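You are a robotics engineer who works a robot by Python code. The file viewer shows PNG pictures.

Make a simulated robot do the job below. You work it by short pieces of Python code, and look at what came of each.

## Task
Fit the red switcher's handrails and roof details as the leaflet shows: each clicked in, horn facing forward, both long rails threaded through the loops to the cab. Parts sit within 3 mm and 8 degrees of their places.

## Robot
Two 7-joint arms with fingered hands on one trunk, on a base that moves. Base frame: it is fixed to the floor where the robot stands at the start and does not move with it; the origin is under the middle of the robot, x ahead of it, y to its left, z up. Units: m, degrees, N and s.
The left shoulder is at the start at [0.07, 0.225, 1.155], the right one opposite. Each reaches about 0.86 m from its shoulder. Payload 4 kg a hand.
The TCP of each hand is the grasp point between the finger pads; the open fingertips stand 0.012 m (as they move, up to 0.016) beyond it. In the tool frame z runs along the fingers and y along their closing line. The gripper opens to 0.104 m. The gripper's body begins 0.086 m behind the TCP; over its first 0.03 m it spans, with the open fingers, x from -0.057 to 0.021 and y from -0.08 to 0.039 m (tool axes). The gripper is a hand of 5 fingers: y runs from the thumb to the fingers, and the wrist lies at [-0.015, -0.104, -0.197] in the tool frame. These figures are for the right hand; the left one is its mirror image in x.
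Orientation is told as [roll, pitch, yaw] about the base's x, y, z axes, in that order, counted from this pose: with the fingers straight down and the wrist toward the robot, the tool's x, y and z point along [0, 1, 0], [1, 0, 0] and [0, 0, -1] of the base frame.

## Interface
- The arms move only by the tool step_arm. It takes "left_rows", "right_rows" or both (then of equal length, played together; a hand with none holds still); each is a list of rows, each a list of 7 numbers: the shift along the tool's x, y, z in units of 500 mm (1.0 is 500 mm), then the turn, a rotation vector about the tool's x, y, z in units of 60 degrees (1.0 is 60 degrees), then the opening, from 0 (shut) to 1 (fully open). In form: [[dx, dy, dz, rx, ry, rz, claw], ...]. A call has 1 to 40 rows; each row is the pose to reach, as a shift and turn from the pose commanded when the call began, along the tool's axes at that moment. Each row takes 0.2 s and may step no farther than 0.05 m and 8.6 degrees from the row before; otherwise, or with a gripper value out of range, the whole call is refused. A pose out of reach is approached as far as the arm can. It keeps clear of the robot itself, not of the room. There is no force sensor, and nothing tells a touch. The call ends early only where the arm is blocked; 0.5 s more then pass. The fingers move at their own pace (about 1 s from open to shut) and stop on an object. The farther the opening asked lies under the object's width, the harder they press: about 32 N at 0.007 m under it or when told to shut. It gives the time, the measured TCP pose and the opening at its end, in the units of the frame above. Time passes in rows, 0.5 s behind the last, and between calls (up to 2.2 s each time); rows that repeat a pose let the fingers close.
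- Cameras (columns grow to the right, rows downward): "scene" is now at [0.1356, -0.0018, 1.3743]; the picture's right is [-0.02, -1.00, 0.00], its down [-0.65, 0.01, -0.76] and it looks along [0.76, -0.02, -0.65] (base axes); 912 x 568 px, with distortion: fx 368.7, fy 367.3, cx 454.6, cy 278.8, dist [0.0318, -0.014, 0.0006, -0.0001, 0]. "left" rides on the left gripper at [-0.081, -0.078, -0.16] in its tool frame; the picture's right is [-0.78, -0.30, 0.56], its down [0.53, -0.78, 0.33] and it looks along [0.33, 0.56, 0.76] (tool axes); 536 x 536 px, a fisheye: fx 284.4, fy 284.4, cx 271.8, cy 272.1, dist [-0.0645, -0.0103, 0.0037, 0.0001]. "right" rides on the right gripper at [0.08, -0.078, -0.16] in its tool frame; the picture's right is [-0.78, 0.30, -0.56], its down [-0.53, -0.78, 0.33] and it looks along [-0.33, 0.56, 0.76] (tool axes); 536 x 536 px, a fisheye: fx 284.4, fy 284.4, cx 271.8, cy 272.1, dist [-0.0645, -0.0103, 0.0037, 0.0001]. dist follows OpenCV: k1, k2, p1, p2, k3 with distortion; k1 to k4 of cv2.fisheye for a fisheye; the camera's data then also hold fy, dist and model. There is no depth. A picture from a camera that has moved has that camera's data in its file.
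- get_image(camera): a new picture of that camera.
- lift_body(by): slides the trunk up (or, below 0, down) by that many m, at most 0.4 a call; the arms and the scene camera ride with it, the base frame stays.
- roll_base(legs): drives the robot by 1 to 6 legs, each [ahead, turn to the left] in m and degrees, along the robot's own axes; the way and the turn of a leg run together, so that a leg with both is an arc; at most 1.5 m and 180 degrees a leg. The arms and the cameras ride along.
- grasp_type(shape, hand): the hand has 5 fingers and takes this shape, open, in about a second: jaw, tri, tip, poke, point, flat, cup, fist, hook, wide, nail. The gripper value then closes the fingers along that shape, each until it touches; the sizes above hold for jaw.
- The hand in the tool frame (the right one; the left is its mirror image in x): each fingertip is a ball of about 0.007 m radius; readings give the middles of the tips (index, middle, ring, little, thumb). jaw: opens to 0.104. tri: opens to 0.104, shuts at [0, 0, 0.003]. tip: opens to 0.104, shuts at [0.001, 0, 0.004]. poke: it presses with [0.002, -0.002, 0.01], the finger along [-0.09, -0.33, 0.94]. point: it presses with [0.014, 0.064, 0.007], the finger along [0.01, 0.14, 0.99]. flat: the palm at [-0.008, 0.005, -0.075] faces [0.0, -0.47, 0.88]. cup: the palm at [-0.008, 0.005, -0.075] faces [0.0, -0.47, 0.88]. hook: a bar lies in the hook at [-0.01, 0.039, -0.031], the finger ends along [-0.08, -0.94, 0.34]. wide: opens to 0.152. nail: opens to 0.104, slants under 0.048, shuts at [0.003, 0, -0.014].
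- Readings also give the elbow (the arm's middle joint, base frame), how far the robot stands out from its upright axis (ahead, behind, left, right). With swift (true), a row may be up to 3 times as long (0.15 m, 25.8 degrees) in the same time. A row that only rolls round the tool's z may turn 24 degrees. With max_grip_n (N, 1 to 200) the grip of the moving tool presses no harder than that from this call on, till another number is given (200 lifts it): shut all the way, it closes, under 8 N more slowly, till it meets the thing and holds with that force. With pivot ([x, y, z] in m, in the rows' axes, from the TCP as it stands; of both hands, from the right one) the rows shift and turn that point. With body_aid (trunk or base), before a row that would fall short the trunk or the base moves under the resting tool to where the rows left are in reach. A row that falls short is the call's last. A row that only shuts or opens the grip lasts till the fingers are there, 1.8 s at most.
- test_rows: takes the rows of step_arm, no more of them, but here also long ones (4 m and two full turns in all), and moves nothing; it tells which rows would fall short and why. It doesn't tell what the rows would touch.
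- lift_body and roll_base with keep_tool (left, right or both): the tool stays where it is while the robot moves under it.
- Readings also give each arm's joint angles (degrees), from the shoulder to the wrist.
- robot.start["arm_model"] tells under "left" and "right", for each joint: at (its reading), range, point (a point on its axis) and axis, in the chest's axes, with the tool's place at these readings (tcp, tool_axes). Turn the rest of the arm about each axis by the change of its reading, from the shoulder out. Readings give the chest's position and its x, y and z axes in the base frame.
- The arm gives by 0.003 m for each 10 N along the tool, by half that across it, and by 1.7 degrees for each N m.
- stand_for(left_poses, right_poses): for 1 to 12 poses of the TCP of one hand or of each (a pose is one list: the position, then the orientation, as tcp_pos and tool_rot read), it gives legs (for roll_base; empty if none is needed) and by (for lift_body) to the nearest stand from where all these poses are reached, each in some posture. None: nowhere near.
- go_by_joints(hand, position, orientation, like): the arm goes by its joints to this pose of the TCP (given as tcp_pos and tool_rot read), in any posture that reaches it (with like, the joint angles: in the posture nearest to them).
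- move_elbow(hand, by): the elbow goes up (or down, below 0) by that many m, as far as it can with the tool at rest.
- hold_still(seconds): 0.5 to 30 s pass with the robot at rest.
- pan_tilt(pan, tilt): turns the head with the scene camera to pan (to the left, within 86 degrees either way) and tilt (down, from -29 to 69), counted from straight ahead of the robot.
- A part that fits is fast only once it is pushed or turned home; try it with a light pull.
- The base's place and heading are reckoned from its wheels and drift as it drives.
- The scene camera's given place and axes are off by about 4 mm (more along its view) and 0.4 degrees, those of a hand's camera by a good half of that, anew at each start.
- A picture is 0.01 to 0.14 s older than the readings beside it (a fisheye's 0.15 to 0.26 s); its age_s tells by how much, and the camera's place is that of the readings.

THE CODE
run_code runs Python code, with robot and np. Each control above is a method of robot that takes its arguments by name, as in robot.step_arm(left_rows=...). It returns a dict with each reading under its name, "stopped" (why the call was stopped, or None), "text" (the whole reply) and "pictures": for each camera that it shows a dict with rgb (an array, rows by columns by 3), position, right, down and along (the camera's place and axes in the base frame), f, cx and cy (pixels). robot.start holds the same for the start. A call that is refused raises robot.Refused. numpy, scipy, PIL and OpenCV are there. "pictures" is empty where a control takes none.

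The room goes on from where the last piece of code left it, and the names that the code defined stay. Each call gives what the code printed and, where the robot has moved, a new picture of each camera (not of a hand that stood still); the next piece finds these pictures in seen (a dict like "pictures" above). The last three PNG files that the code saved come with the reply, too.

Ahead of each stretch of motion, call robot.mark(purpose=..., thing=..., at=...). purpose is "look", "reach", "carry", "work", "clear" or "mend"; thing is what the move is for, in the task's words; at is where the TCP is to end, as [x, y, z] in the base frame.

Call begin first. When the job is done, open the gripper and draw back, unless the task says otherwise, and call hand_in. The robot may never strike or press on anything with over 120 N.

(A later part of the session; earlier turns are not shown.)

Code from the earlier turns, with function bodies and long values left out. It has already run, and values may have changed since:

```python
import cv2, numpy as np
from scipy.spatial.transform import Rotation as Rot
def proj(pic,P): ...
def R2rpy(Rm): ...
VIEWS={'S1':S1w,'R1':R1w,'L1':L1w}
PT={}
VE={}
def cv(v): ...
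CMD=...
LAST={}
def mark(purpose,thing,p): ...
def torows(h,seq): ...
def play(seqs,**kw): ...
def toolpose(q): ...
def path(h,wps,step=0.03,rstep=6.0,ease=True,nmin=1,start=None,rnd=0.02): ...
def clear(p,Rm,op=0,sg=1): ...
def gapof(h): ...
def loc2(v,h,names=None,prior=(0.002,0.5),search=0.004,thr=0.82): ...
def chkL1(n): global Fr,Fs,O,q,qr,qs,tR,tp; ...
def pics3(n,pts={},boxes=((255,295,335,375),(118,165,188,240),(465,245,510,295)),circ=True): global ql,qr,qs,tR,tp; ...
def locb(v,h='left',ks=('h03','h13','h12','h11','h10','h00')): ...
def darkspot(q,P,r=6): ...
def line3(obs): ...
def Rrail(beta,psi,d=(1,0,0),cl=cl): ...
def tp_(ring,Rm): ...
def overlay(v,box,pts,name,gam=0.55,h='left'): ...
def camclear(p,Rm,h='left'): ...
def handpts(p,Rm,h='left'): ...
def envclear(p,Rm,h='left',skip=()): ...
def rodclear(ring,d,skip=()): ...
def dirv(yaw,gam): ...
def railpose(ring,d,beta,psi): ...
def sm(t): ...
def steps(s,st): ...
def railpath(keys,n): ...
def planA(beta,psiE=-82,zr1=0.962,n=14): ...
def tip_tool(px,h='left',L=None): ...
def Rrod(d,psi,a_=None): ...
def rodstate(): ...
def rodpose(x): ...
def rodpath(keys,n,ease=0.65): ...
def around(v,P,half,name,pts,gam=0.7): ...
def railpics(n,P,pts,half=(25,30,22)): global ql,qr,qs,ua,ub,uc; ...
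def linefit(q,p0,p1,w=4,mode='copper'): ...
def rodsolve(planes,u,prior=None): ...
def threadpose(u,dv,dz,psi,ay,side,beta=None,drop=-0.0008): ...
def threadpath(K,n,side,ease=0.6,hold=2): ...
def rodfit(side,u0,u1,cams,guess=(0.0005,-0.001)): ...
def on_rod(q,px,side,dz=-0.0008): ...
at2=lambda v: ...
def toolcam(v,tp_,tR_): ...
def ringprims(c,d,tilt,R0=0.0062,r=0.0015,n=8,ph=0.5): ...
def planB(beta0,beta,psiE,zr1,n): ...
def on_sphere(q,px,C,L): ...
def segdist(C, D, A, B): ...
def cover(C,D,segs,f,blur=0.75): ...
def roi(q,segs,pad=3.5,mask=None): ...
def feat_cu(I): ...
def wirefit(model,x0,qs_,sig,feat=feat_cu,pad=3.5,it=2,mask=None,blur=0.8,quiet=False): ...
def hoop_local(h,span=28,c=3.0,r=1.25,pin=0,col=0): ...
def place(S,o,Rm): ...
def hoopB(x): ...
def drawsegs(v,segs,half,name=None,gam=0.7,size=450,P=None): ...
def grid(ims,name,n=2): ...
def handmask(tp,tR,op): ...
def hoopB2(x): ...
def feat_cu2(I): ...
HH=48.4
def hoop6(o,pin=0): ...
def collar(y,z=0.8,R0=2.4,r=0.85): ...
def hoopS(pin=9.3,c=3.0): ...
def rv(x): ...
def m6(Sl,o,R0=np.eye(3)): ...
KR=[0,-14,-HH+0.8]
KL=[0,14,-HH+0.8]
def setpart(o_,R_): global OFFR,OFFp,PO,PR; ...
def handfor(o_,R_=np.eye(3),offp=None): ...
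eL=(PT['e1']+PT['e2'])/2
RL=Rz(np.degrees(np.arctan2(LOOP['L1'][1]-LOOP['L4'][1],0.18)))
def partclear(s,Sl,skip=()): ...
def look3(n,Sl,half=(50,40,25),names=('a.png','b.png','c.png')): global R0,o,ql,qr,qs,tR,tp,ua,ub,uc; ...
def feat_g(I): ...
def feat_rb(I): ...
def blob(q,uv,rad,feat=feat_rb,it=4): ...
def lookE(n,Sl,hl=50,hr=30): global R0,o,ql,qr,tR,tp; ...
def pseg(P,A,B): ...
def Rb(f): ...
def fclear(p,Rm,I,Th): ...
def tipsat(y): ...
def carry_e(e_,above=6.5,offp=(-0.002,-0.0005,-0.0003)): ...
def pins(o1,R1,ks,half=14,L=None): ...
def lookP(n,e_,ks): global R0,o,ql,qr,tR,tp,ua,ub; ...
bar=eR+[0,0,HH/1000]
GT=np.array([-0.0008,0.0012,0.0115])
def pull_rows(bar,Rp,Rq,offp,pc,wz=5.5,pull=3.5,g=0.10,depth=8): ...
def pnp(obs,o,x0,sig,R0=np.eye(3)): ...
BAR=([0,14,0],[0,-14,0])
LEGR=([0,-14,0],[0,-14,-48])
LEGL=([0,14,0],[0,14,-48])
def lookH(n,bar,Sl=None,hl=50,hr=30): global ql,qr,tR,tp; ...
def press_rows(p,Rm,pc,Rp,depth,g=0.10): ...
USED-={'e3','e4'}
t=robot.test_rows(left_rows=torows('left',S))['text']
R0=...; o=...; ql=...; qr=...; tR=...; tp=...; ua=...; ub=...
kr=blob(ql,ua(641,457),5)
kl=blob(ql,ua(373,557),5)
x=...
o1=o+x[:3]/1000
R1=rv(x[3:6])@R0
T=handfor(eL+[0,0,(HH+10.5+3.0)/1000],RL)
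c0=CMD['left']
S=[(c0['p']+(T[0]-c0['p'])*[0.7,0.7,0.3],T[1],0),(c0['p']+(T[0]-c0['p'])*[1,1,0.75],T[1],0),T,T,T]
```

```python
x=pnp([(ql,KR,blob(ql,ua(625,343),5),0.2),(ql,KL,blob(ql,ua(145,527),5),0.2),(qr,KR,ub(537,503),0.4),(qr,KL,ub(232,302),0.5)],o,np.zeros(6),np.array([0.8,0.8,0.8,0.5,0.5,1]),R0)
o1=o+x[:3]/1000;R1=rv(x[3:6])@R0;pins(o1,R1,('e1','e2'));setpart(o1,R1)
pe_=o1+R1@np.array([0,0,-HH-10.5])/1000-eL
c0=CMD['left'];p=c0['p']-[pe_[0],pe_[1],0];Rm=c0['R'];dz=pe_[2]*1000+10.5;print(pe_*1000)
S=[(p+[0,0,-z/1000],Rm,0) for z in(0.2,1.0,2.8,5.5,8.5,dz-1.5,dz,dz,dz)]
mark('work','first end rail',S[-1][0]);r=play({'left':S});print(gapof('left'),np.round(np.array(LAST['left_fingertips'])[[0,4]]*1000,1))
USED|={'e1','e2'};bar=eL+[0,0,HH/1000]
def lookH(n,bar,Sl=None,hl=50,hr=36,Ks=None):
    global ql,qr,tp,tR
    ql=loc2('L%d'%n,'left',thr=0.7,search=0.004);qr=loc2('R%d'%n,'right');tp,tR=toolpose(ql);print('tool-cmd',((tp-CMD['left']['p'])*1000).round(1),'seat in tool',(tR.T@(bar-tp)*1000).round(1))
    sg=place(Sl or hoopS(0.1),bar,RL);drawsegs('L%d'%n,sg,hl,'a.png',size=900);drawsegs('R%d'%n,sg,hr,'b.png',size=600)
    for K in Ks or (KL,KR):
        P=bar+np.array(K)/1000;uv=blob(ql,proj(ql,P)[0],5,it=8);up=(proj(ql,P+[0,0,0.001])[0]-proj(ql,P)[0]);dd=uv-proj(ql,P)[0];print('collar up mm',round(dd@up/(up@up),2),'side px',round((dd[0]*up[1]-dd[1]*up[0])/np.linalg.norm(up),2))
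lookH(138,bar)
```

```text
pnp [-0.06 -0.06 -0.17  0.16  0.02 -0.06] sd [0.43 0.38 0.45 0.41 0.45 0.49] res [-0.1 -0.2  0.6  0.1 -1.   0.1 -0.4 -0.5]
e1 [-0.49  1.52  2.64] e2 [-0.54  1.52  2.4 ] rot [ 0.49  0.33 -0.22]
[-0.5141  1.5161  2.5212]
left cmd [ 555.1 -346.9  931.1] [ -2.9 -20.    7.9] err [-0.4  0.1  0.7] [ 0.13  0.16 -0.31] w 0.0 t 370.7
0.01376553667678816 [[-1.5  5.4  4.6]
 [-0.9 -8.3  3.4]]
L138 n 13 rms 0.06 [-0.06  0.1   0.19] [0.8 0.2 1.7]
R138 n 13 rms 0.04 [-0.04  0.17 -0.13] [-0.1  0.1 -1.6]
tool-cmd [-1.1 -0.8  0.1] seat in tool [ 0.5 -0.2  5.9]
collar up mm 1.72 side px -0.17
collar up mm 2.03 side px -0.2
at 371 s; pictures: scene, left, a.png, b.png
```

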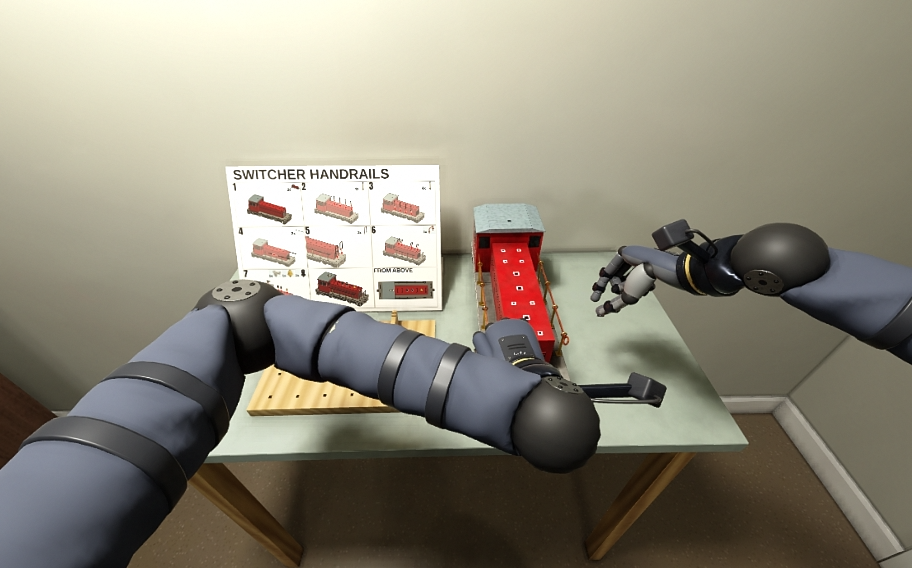

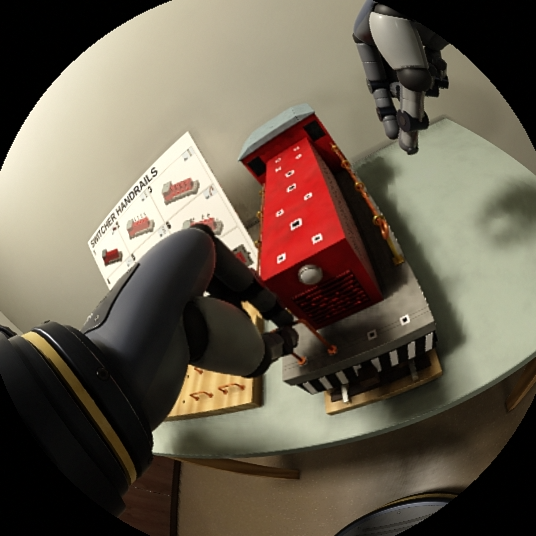

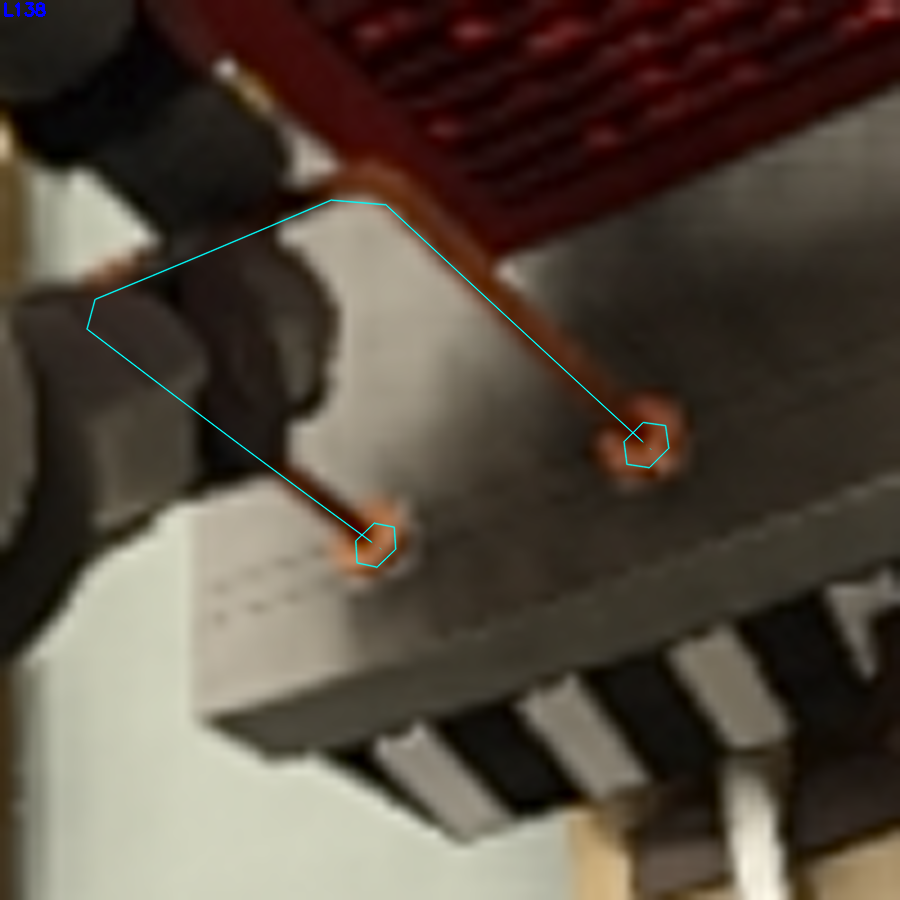

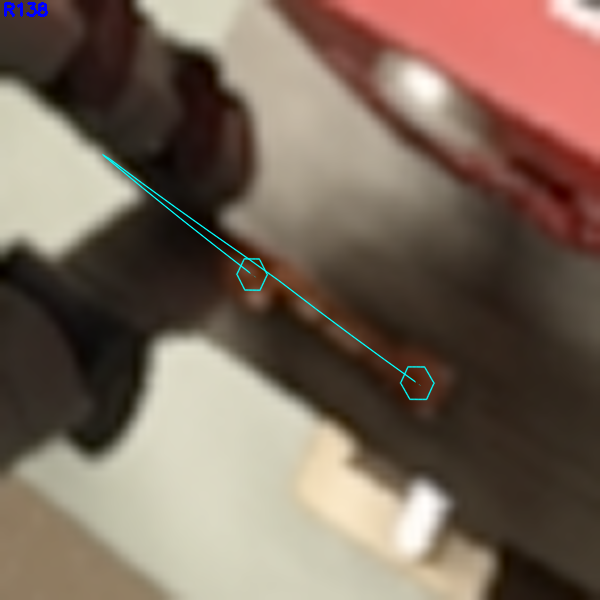

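```python
c0=CMD['left'];p=c0['p'];Rm=c0['R'];pseat=p-[0,0,0.001]
S=[(p+[0,0,-z/1000],Rm,0) for z in(1.5,3,4.2,4.2,4.2)]
r=play({'left':S},max_grip_n=5);print(gapof('left'),np.round(np.array(LAST['left_fingertips'])[[0,4]]*1000,1));lookH(139,bar)
```

```text
left cmd [ 555.1 -346.9  926.9] [ -2.9 -20.    7.9] err [-0.2  1.3  0.2] [ 0.13  0.16 -0.31] w 0.0 t 371.8
0.011236102527122116 [[-2.3  3.5  3.6]
 [-1.4 -7.7  3.6]]
L139 n 11 rms 0.05 [-0.09  0.07  0.11] [1.8 1.4 0.7]
R139 n 13 rms 0.05 [-0.03  0.16 -0.13] [-0.2  0.3 -1.5]
tool-cmd [-0.8  0.4  0.5] seat in tool [-0.7  0.7  2.2]
collar up mm 0.64 side px -0.15
collar up mm 1.4 side px -0.16
at 372 s; pictures: scene, left, a.png, b.png
```

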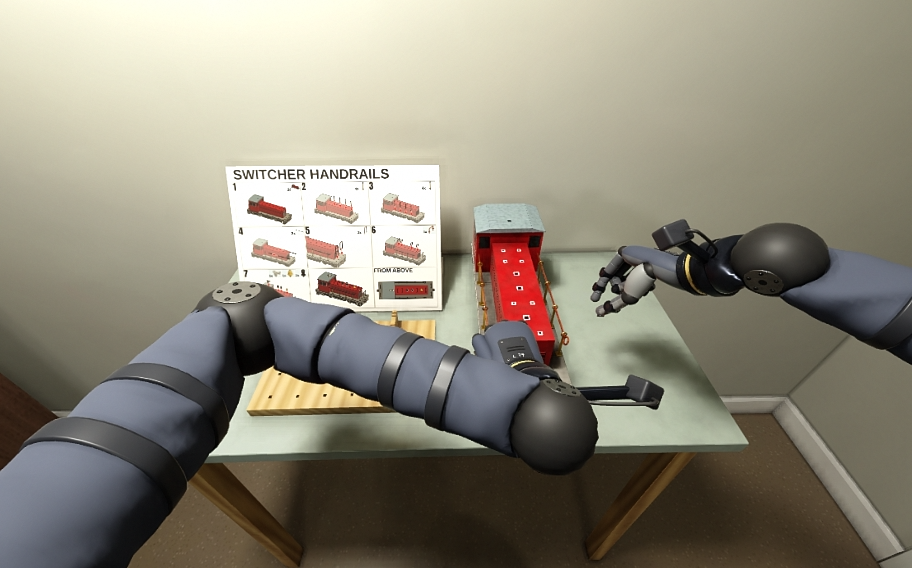

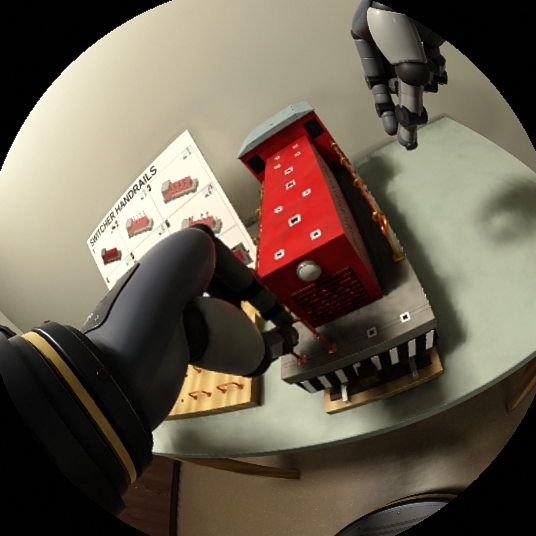

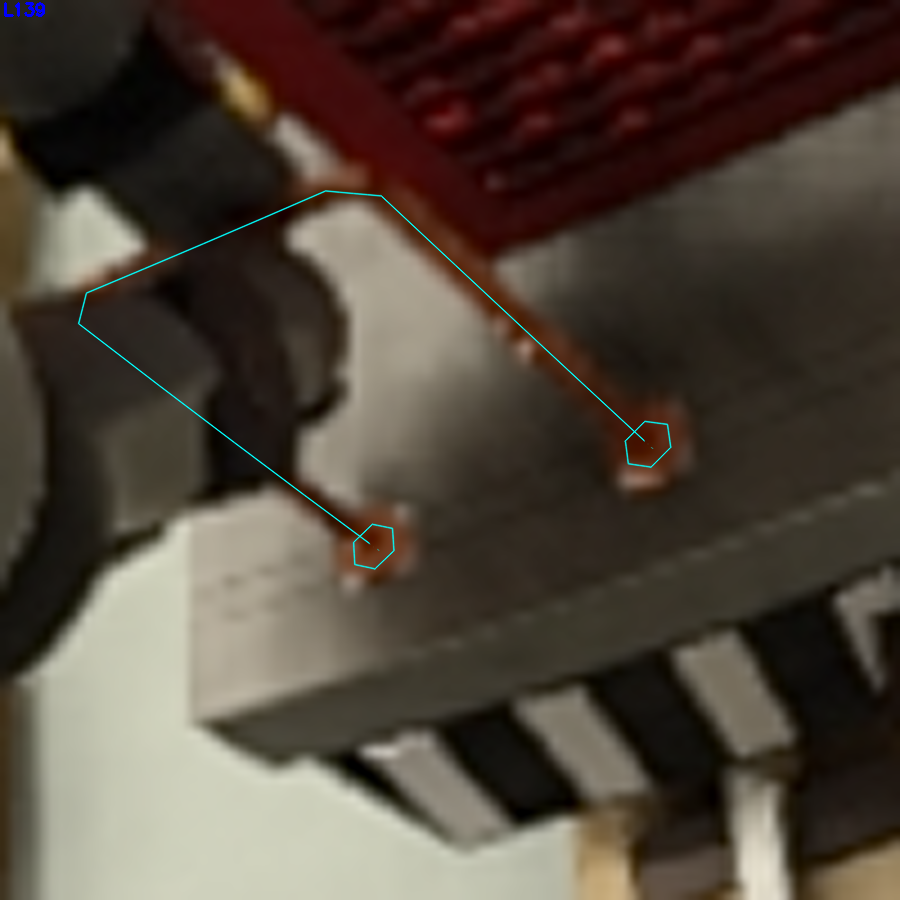

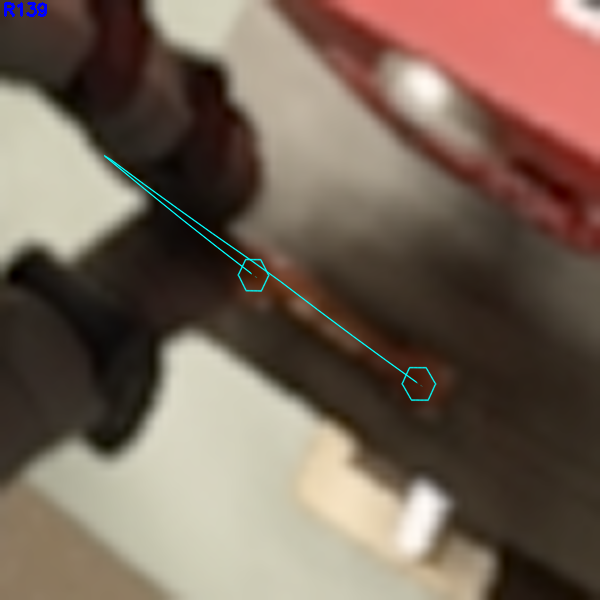

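```python
offE=np.array([-0.0013,-0.0005,0.0002]);Rp=Rrail(90,-14,(0,1,0),np.array([-0.12,0.99,0.0]));pc=bar-Rp@GT-offE;c0=CMD['left'];Rm=c0['R'];p=c0['p']
S1,S2=press_rows(p,Rm,pc,Rp,6.6);S1=S1[:2]+[(p+[-0.0005,0,0.005],Rm,0.1)]+[((p+S1[-1][0]*3)/4,)+S1[2][1:]]+S1[3:]
print(robot.test_rows(left_rows=torows('left',S1+S2))['text'][:60])
mark('work','first end rail',S2[-1][0]);r=play({'left':S1});r=play({'left':S2},max_grip_n=5);print(gapof('left'),np.round(np.array(LAST['left_fingertips'])[[0,4]]*1000,1))
lookH(140,bar)
```

```text
every row is in reach
left fingertips at the last pose, as n
left cmd [ 553.  -346.   940.2] [ -1.7 -13.9   7.1] err [-0.9 -0.6  0.2] [0.  0.1 0.2] w 0.0108 t 374.3
left cmd [ 553.  -346.   929.6] [ -1.7 -13.9   7.1] err [ 0.  -0.3  5.9] [-0.33 -0.35  0.31] w 0.0 t 376.2
0.009447751055145346 [[-2.6  3.7  3.7]
 [ 1.3 -4.9  3.4]]
L140 n 13 rms 0.07 [-0.05  0.04  0.09] [ 0.6 -0.1 -0.1]
R140 n 13 rms 0.05 [ 0.04  0.09 -0.01] [ 0.1  0.4 -1.2]
tool-cmd [-1.  -0.8  6. ] seat in tool [-0.5  1.1 10.6]
collar up mm 1.14 side px -0.28
collar up mm 0.97 side px -0.31
at 376 s; pictures: scene, left, a.png, b.png
```

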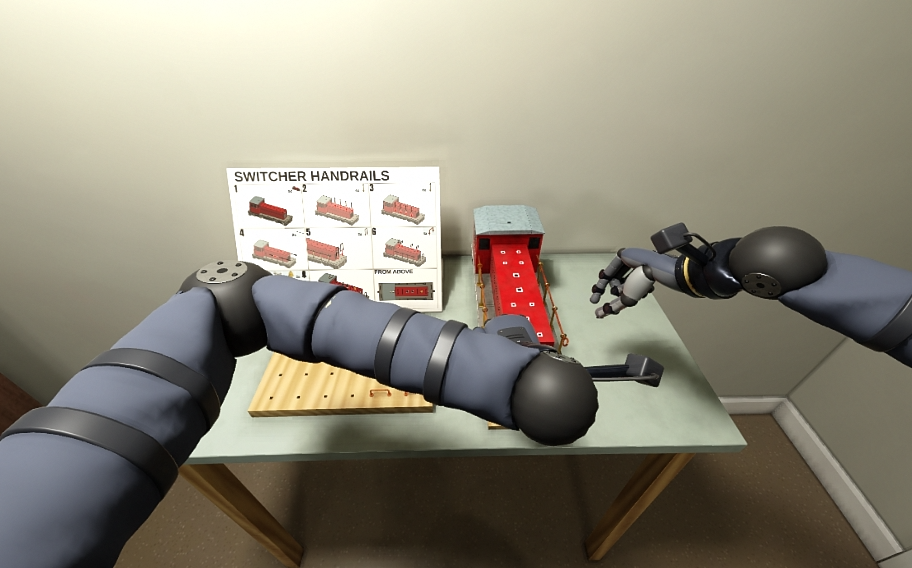

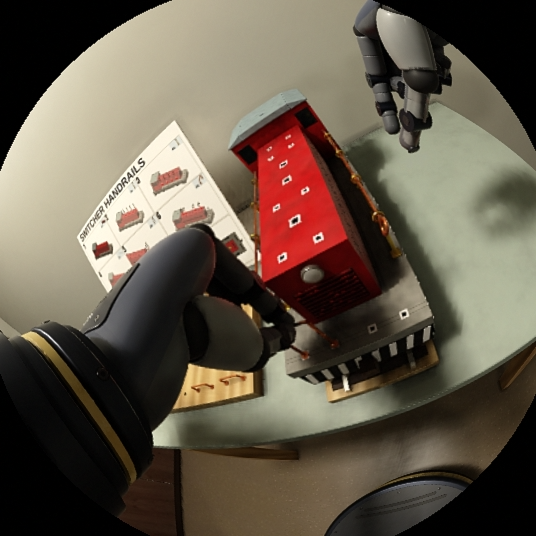

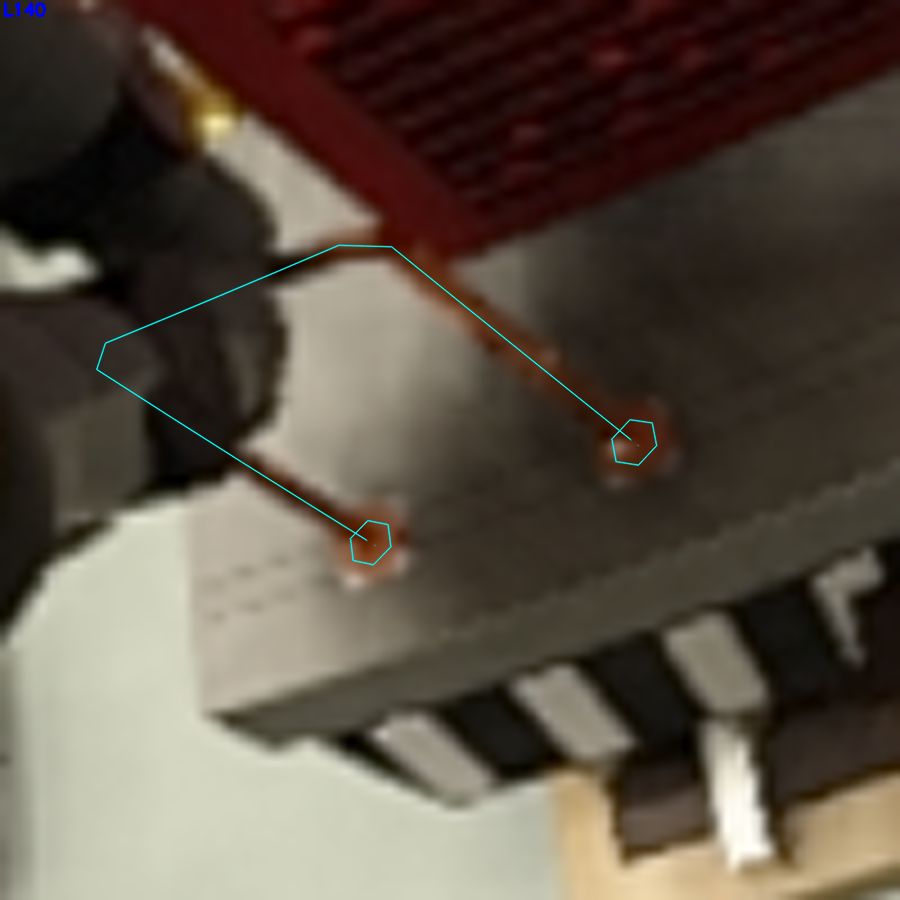

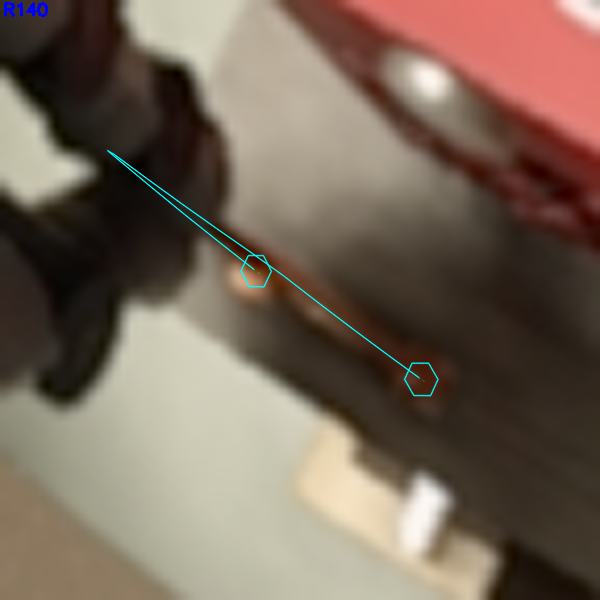

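```python
Rq=Rrail(90,-19,(0,1,0),np.array([-0.1,0.99,0.0]))
def pull_rows(bar,Rp,Rq,offp,pc,wz=5.5,pull=2.0,g=0.10,depth=6,wy=0.8):
    pp=bar-Rq@np.array([-0.0008,wy/1000,wz/1000])-offp;up=pc+[0,0,0.002];Rmid=Rp@Rot.from_rotvec(0.6*Rot.from_matrix(Rp.T@Rq).as_rotvec()).as_matrix()
    S=[(pc-[0,0,depth*0.0005],Rp,0),(pc+[0,0,0.001],Rp,0),(up,Rp,g),((up+pp)/2,Rmid,g),(pp,Rq,g),(pp,Rq,0),(pp,Rq,0),(pp,Rq,0)]
    return S+[(pp+[0,0,z/1000],Rq,0) for z in(pull/2,pull,pull,pull)],pp
S,pp=pull_rows(bar,Rp,Rq,offE,pc,pull=2.2)
r=play({'left':S},max_grip_n=3);print(gapof('left'),np.round(np.array(LAST['left_fingertips'])[[0,4]]*1000,1));lookH(141,bar)
```

```text
left cmd [ 554.4 -346.   932.5] [ -2.  -18.9   6.1] err [-1.2 -0.5 -0.1] [ 0.25  0.13 -0.08] w 0.0 t 380.3
0.012097107092193572 [[-1.7  3.3  4.4]
 [-0.2 -8.7  4.1]]
L141 n 13 rms 0.07 [-0.06 -0.    0.16] [ 1.1 -0.2 -0. ]
R141 n 13 rms 0.05 [-0.04  0.04  0.03] [ 1.4  1.3 -1.5]
tool-cmd [-0.9 -0.5 -0.4] seat in tool [-0.7 -0.1  6.9]
collar up mm 2.78 side px -0.29
collar up mm 2.61 side px 0.31
at 380 s; pictures: scene, left, a.png, b.png
```

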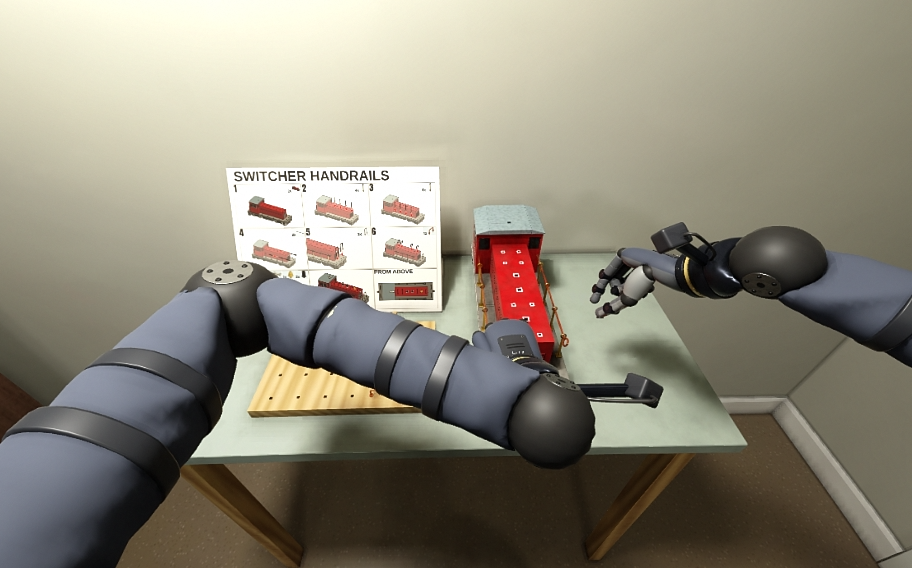

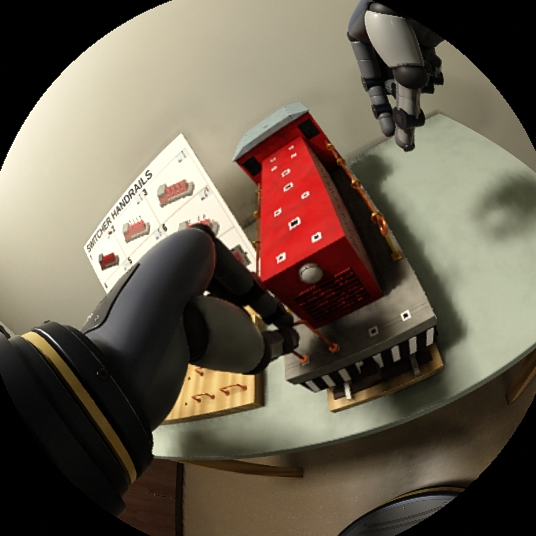

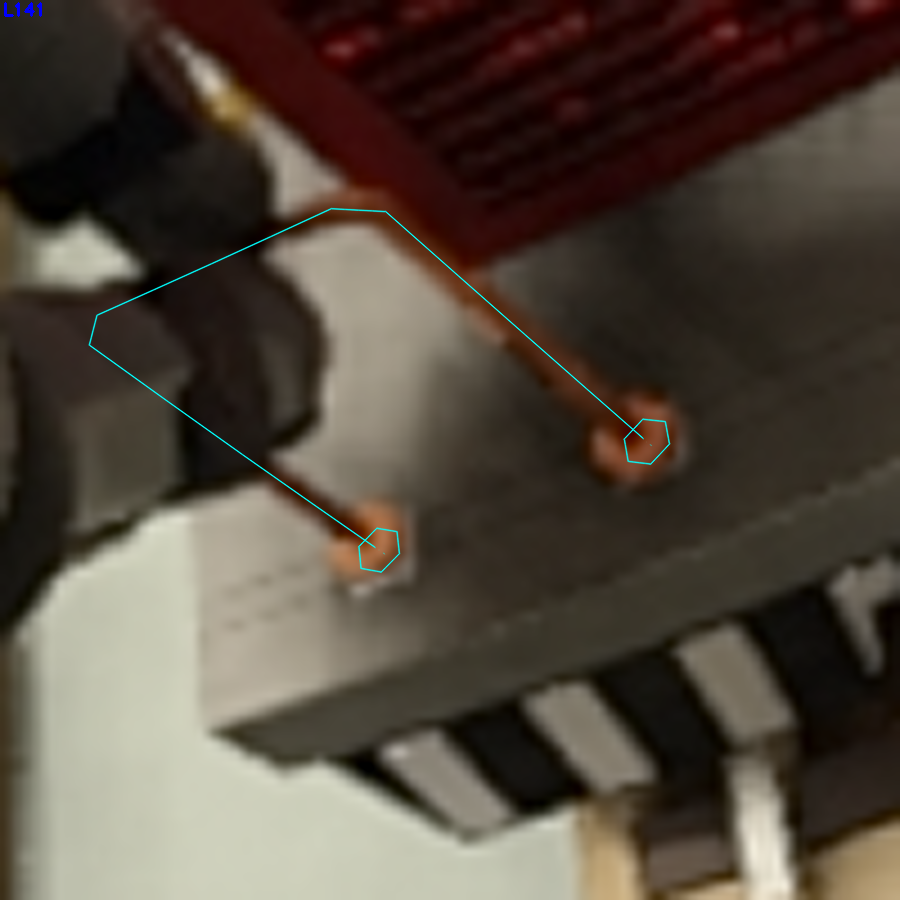

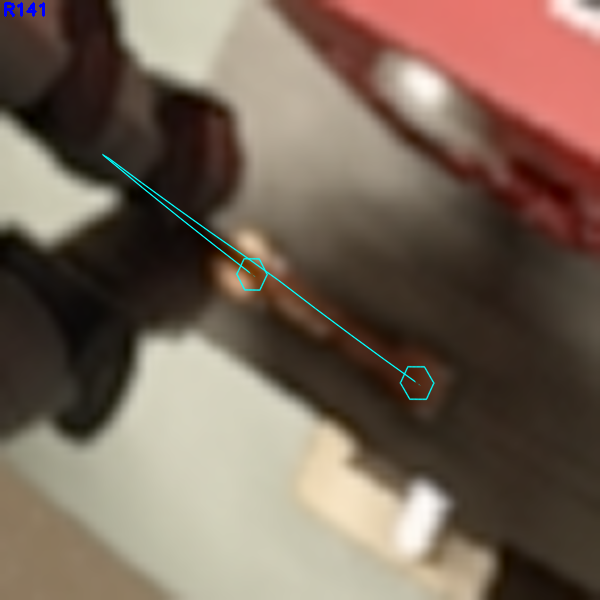

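```python
USED-={'e1','e2'};c0=CMD['left'];p=c0['p'];Rm=c0['R']
S=[(p+[0,0,z/1000],Rm,0) for z in(3,9,17,26,32,33,29,22,16,14,14,14)]
mark('mend','first end rail',S[-1][0]);r=play({'left':S},max_grip_n=4);print(gapof('left'),np.round(np.array(LAST['left_fingertips'])[[0,4]]*1000,1))
ql=loc2('L142','left',thr=0.7,search=0.003);qr=loc2('R142','right');tp,tR=toolpose(ql);print('tool-cmd',((tp-CMD['left']['p'])*1000).round(1))
o=tp+tR@np.array([-0.0007,-0.0003,0.0053]);R0=RL;sg=place(hoopS(),o,R0);pins(o,R0,('e1','e2'))
ua=drawsegs('L142',sg,50,'a.png',size=900)[1];ub=around('R142',eL+[0,0,0.02],36,'b.png',{k:PT[k] for k in('e1','e2')})
```

```text
left cmd [ 554.4 -346.   946.5] [ -2.  -18.9   6.1] err [-0.1 -0.1 -1.9] [ 0.26  0.03 -0.08] w 0.0 t 382.8
0.014258330898110058 [[-2.2  5.4  4.8]
 [-0.2 -8.7  4.1]]
L142 n 15 rms 0.06 [-0.01  0.1   0.06] [1.1 0.9 1.1]
R142 n 14 rms 0.05 [-0.03  0.05  0.03] [ 1.4  1.4 -1.4]
tool-cmd [-0.8 -0.6  0.4]
e1 [-0.63 -0.14  5.67] e2 [-0.63 -0.14  5.67] rot [ 0.    0.   -0.12]
at 383 s; pictures: scene, left, a.png, b.png
```

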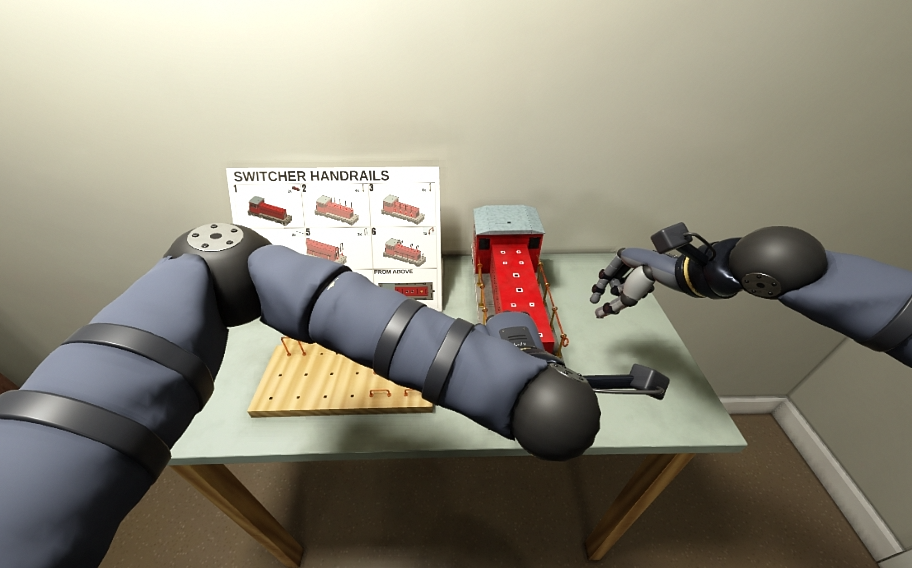

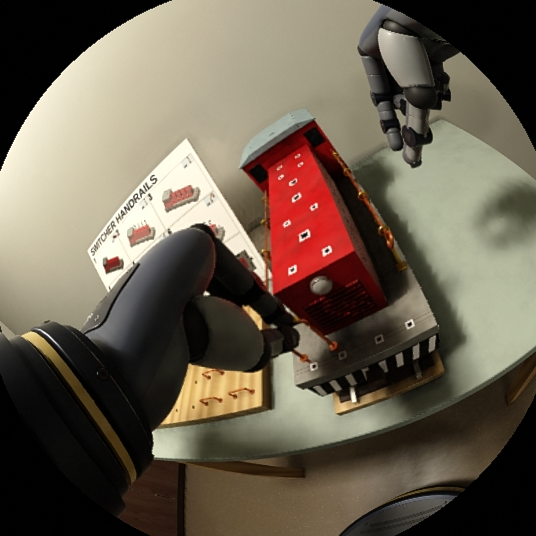

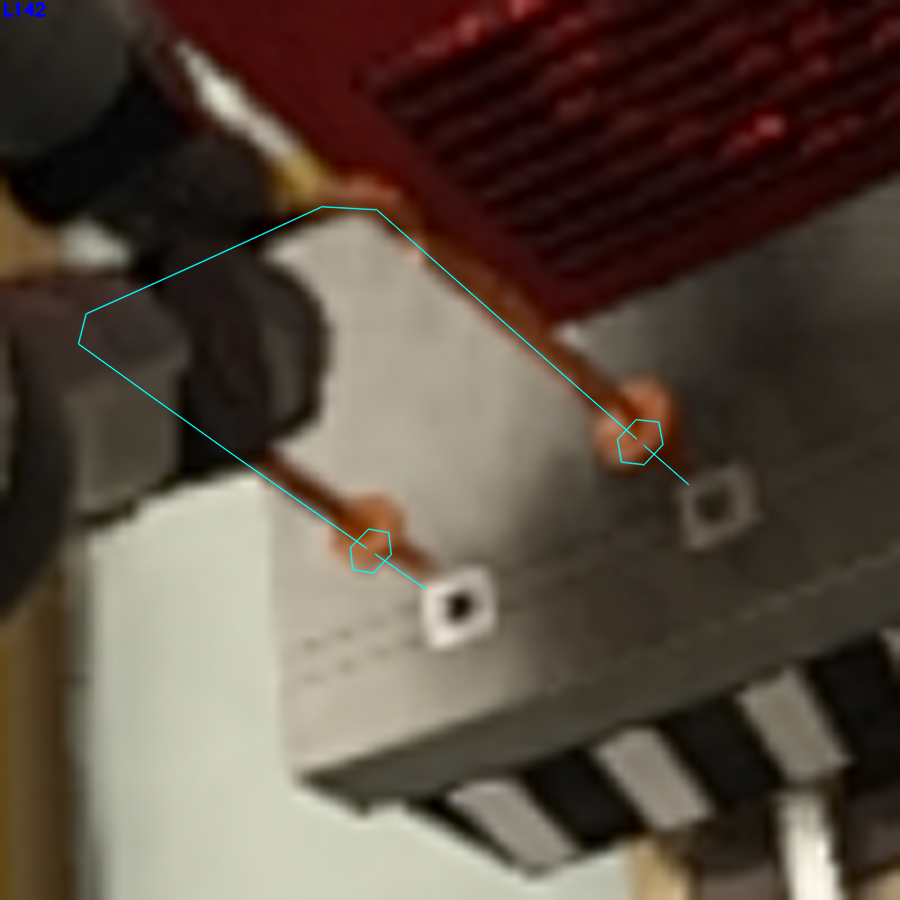

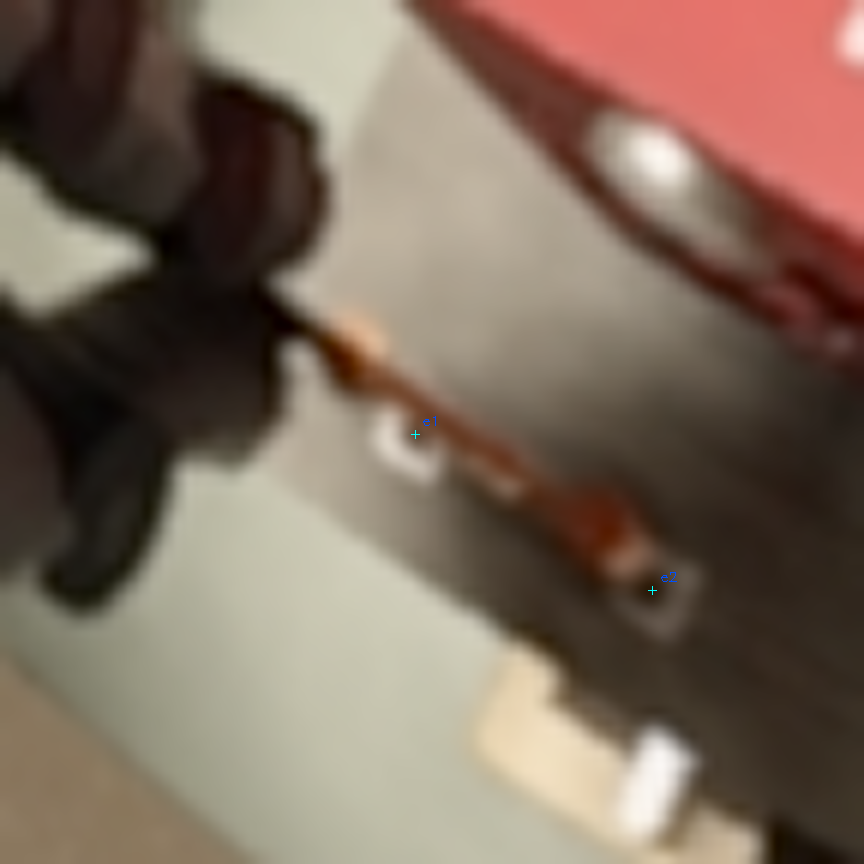

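```python
kr=blob(ql,ua(634,423),5);kl=blob(ql,ua(367,531),5)
x=pnp([(ql,BAR,ua(290,226),0.7),(ql,LEGR,ua(570,368),0.4),(ql,LEGL,ua(295,483),0.4),(ql,KR,kr,0.2),(ql,KL,kl,0.2),(qr,KR,ub(597,530),0.5),(qr,KL,ub(352,352),0.5),(qr,BAR,ub(295,322),0.5)],o,np.zeros(6),np.array([1.2,1.2,1.2,2,2,3]),R0)
o1=o+x[:3]/1000;R1=rv(x[3:6])@R0;pins(o1,R1,('e1','e2'));print(tR.T@(o1-tp)*1000)
setpart(o1,R1);T=handfor(eL+[0,0,(HH+10.5+2.8)/1000],RL);c0=CMD['left'];print((T[0]-c0['p'])*1000,R2rpy(T[1]))
S=[(c0['p']+(T[0]-c0['p'])*[1,1,0.5],T[1],0),T,T,T]
r=play({'left':S});print(gapof('left'));lookP(143,eL,('e1','e2'))
```

```text
pnp [ 0.57 -0.95 -0.78  1.36 -2.06 -0.87] sd [0.37 0.63 0.51 0.77 0.48 0.58] res [ 0.2  0.6  1.  -2.1  0.4  1.3 -0.1 -0.6 -0.4 -0.5  1.  -0.4]
e1 [2.28 0.28 5.28] e2 [1.87 0.3  4.61] rot [ 1.36 -2.06 -0.99]
[-1.669  -0.1033  6.2249]
[ 0.2451  1.1966 -2.0573] [ -3.1407 -16.694    7.2903]
left cmd [ 554.7 -344.8  944.4] [ -3.1 -16.7   7.3] err [-1.1 -1.1 -0.9] [0.03 0.1  0.02] w 0.0 t 383.7
0.012048651376813923
L143 n 9 rms 0.09 [-0.07 -0.01  0.17] [ 0.9 -0.5 -0.1]
R143 n 14 rms 0.07 [-0.03 -0.05  0.07] [ 1.6  0.9 -1.5]
tool-cmd [-1.1 -0.4 -0.6]
e1 [-0.36  0.34  1.89] e2 [-0.27  0.34  1.86] rot [0.06 0.04 0.07]
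at 384 s; pictures: scene, a.png, b.png
```

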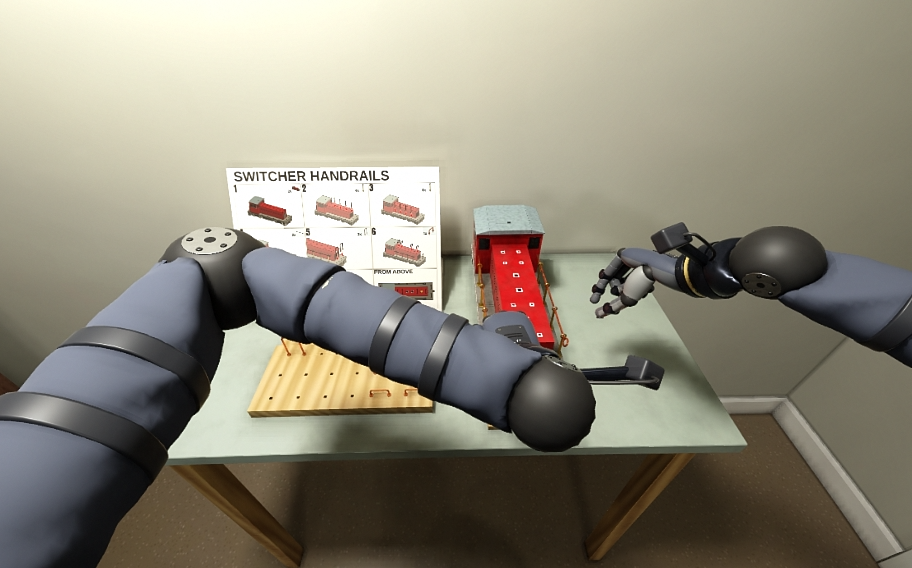

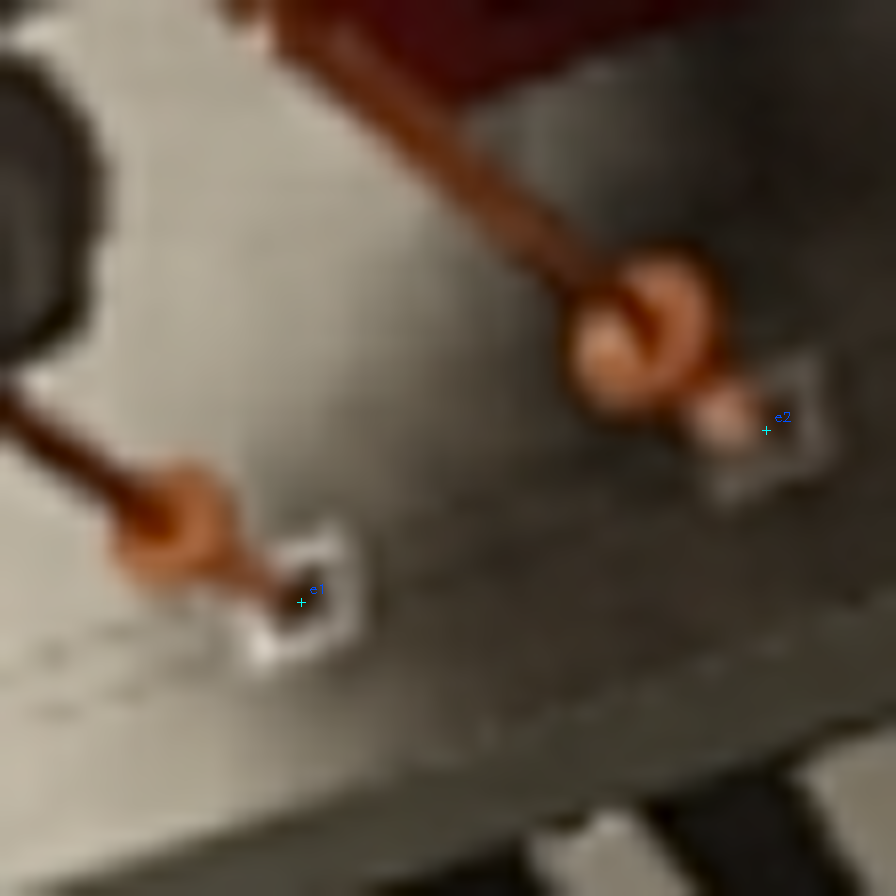

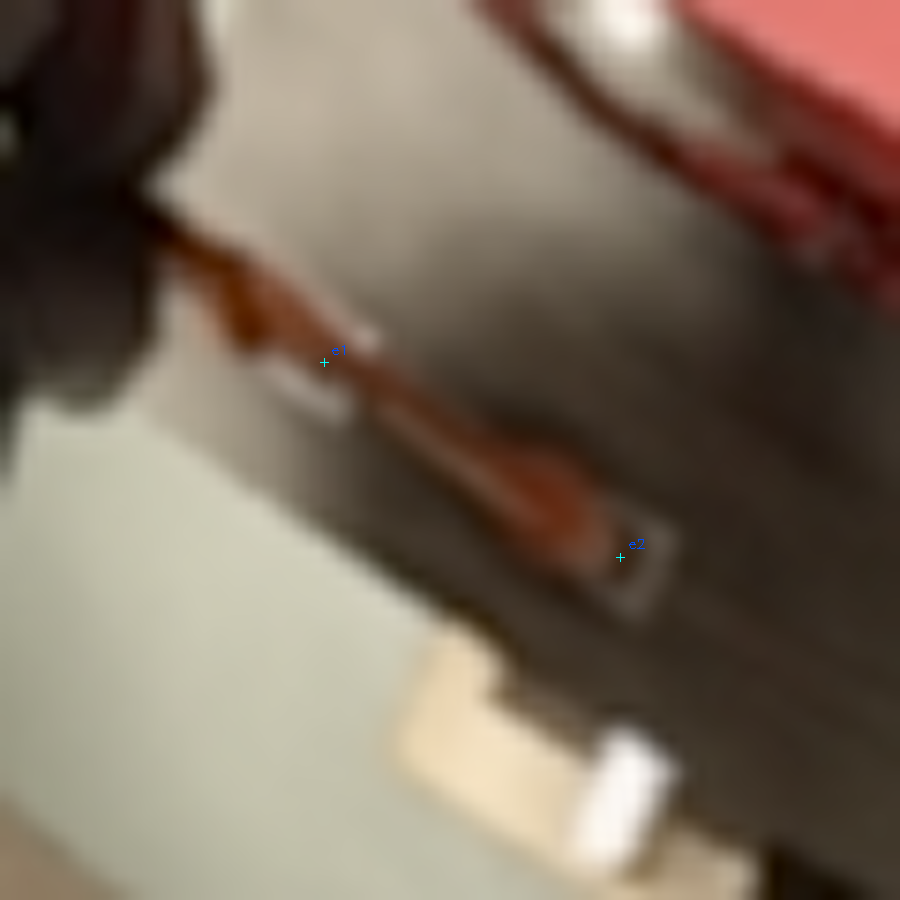

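```python
pe_=o+R0@np.array([0,0,-HH-10.5])/1000-eL
c0=CMD['left'];p=c0['p']-[pe_[0],pe_[1],0];Rm=c0['R'];dz=pe_[2]*1000+10.5+0.5
S=[(p+[0,0,-z/1000],Rm,0) for z in(0.7,2.5,5.5,8.5,dz-1.5,dz)];ps=S[-1][0]
offE=np.array([-0.0011,-0.0005,0.0]);pc=bar-Rp@GT-offE
S1,S2=press_rows(ps,Rm,pc,Rp,3.8)
Rq=Rrail(90,-24,(0,1,0),np.array([-0.1,0.99,0.0]));pv=bar-Rq@np.array([-0.0008,0.0025,-0.005])-offE
print(clear(pv+offE,Rq,5.5,-1),envclear(pv+offE,Rq))
mark('work','first end rail',S2[-1][0]);r=play({'left':S+S1});r=play({'left':S2},max_grip_n=4);print(gapof('left'),np.round(np.array(LAST['left_fingertips'])[[0,4]]*1000,1))
USED|={'e1','e2'};lookH(144,bar)
```

```text
{'cab': 251.5, 'roof': 247.7, 'roof2': 247.7, 'hood': 2.6} {'cab': 254, 'roof': 251, 'roof2': 251, 'hood': 6, 'table': 108, 'deck': 29, 'stL': 26, 'stR': 78, 'board': 142, 'parts': 140, 'hoops': 308, 'lamp': 13}
left cmd [ 552.8 -346.   940.4] [ -1.7 -13.9   7.1] err [-0.8  1.  -0.1] [-0.09  0.09 -0.12] w 0.0094 t 387.8
left cmd [ 552.8 -346.   932.6] [ -1.7 -13.9   7.1] err [-0.8 -0.2  3.4] [-0.25 -0.24  0.03] w 0.0 t 389.8
0.009060905032059436 [[-2.5  2.8  3.7]
 [ 0.2 -5.7  2.1]]
L144 n 13 rms 0.05 [0.03 0.02 0.12] [ 0.3 -0.9 -0.3]
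R144 n 13 rms 0.06 [-0.02  0.25 -0.03] [ 0.3  0.8 -0.3]
tool-cmd [-0.7 -0.2  3.4] seat in tool [-1.1  0.8 11. ]
collar up mm 1.45 side px -0.59
collar up mm 0.77 side px 0.29
at 390 s; pictures: scene, left, a.png, b.png
```

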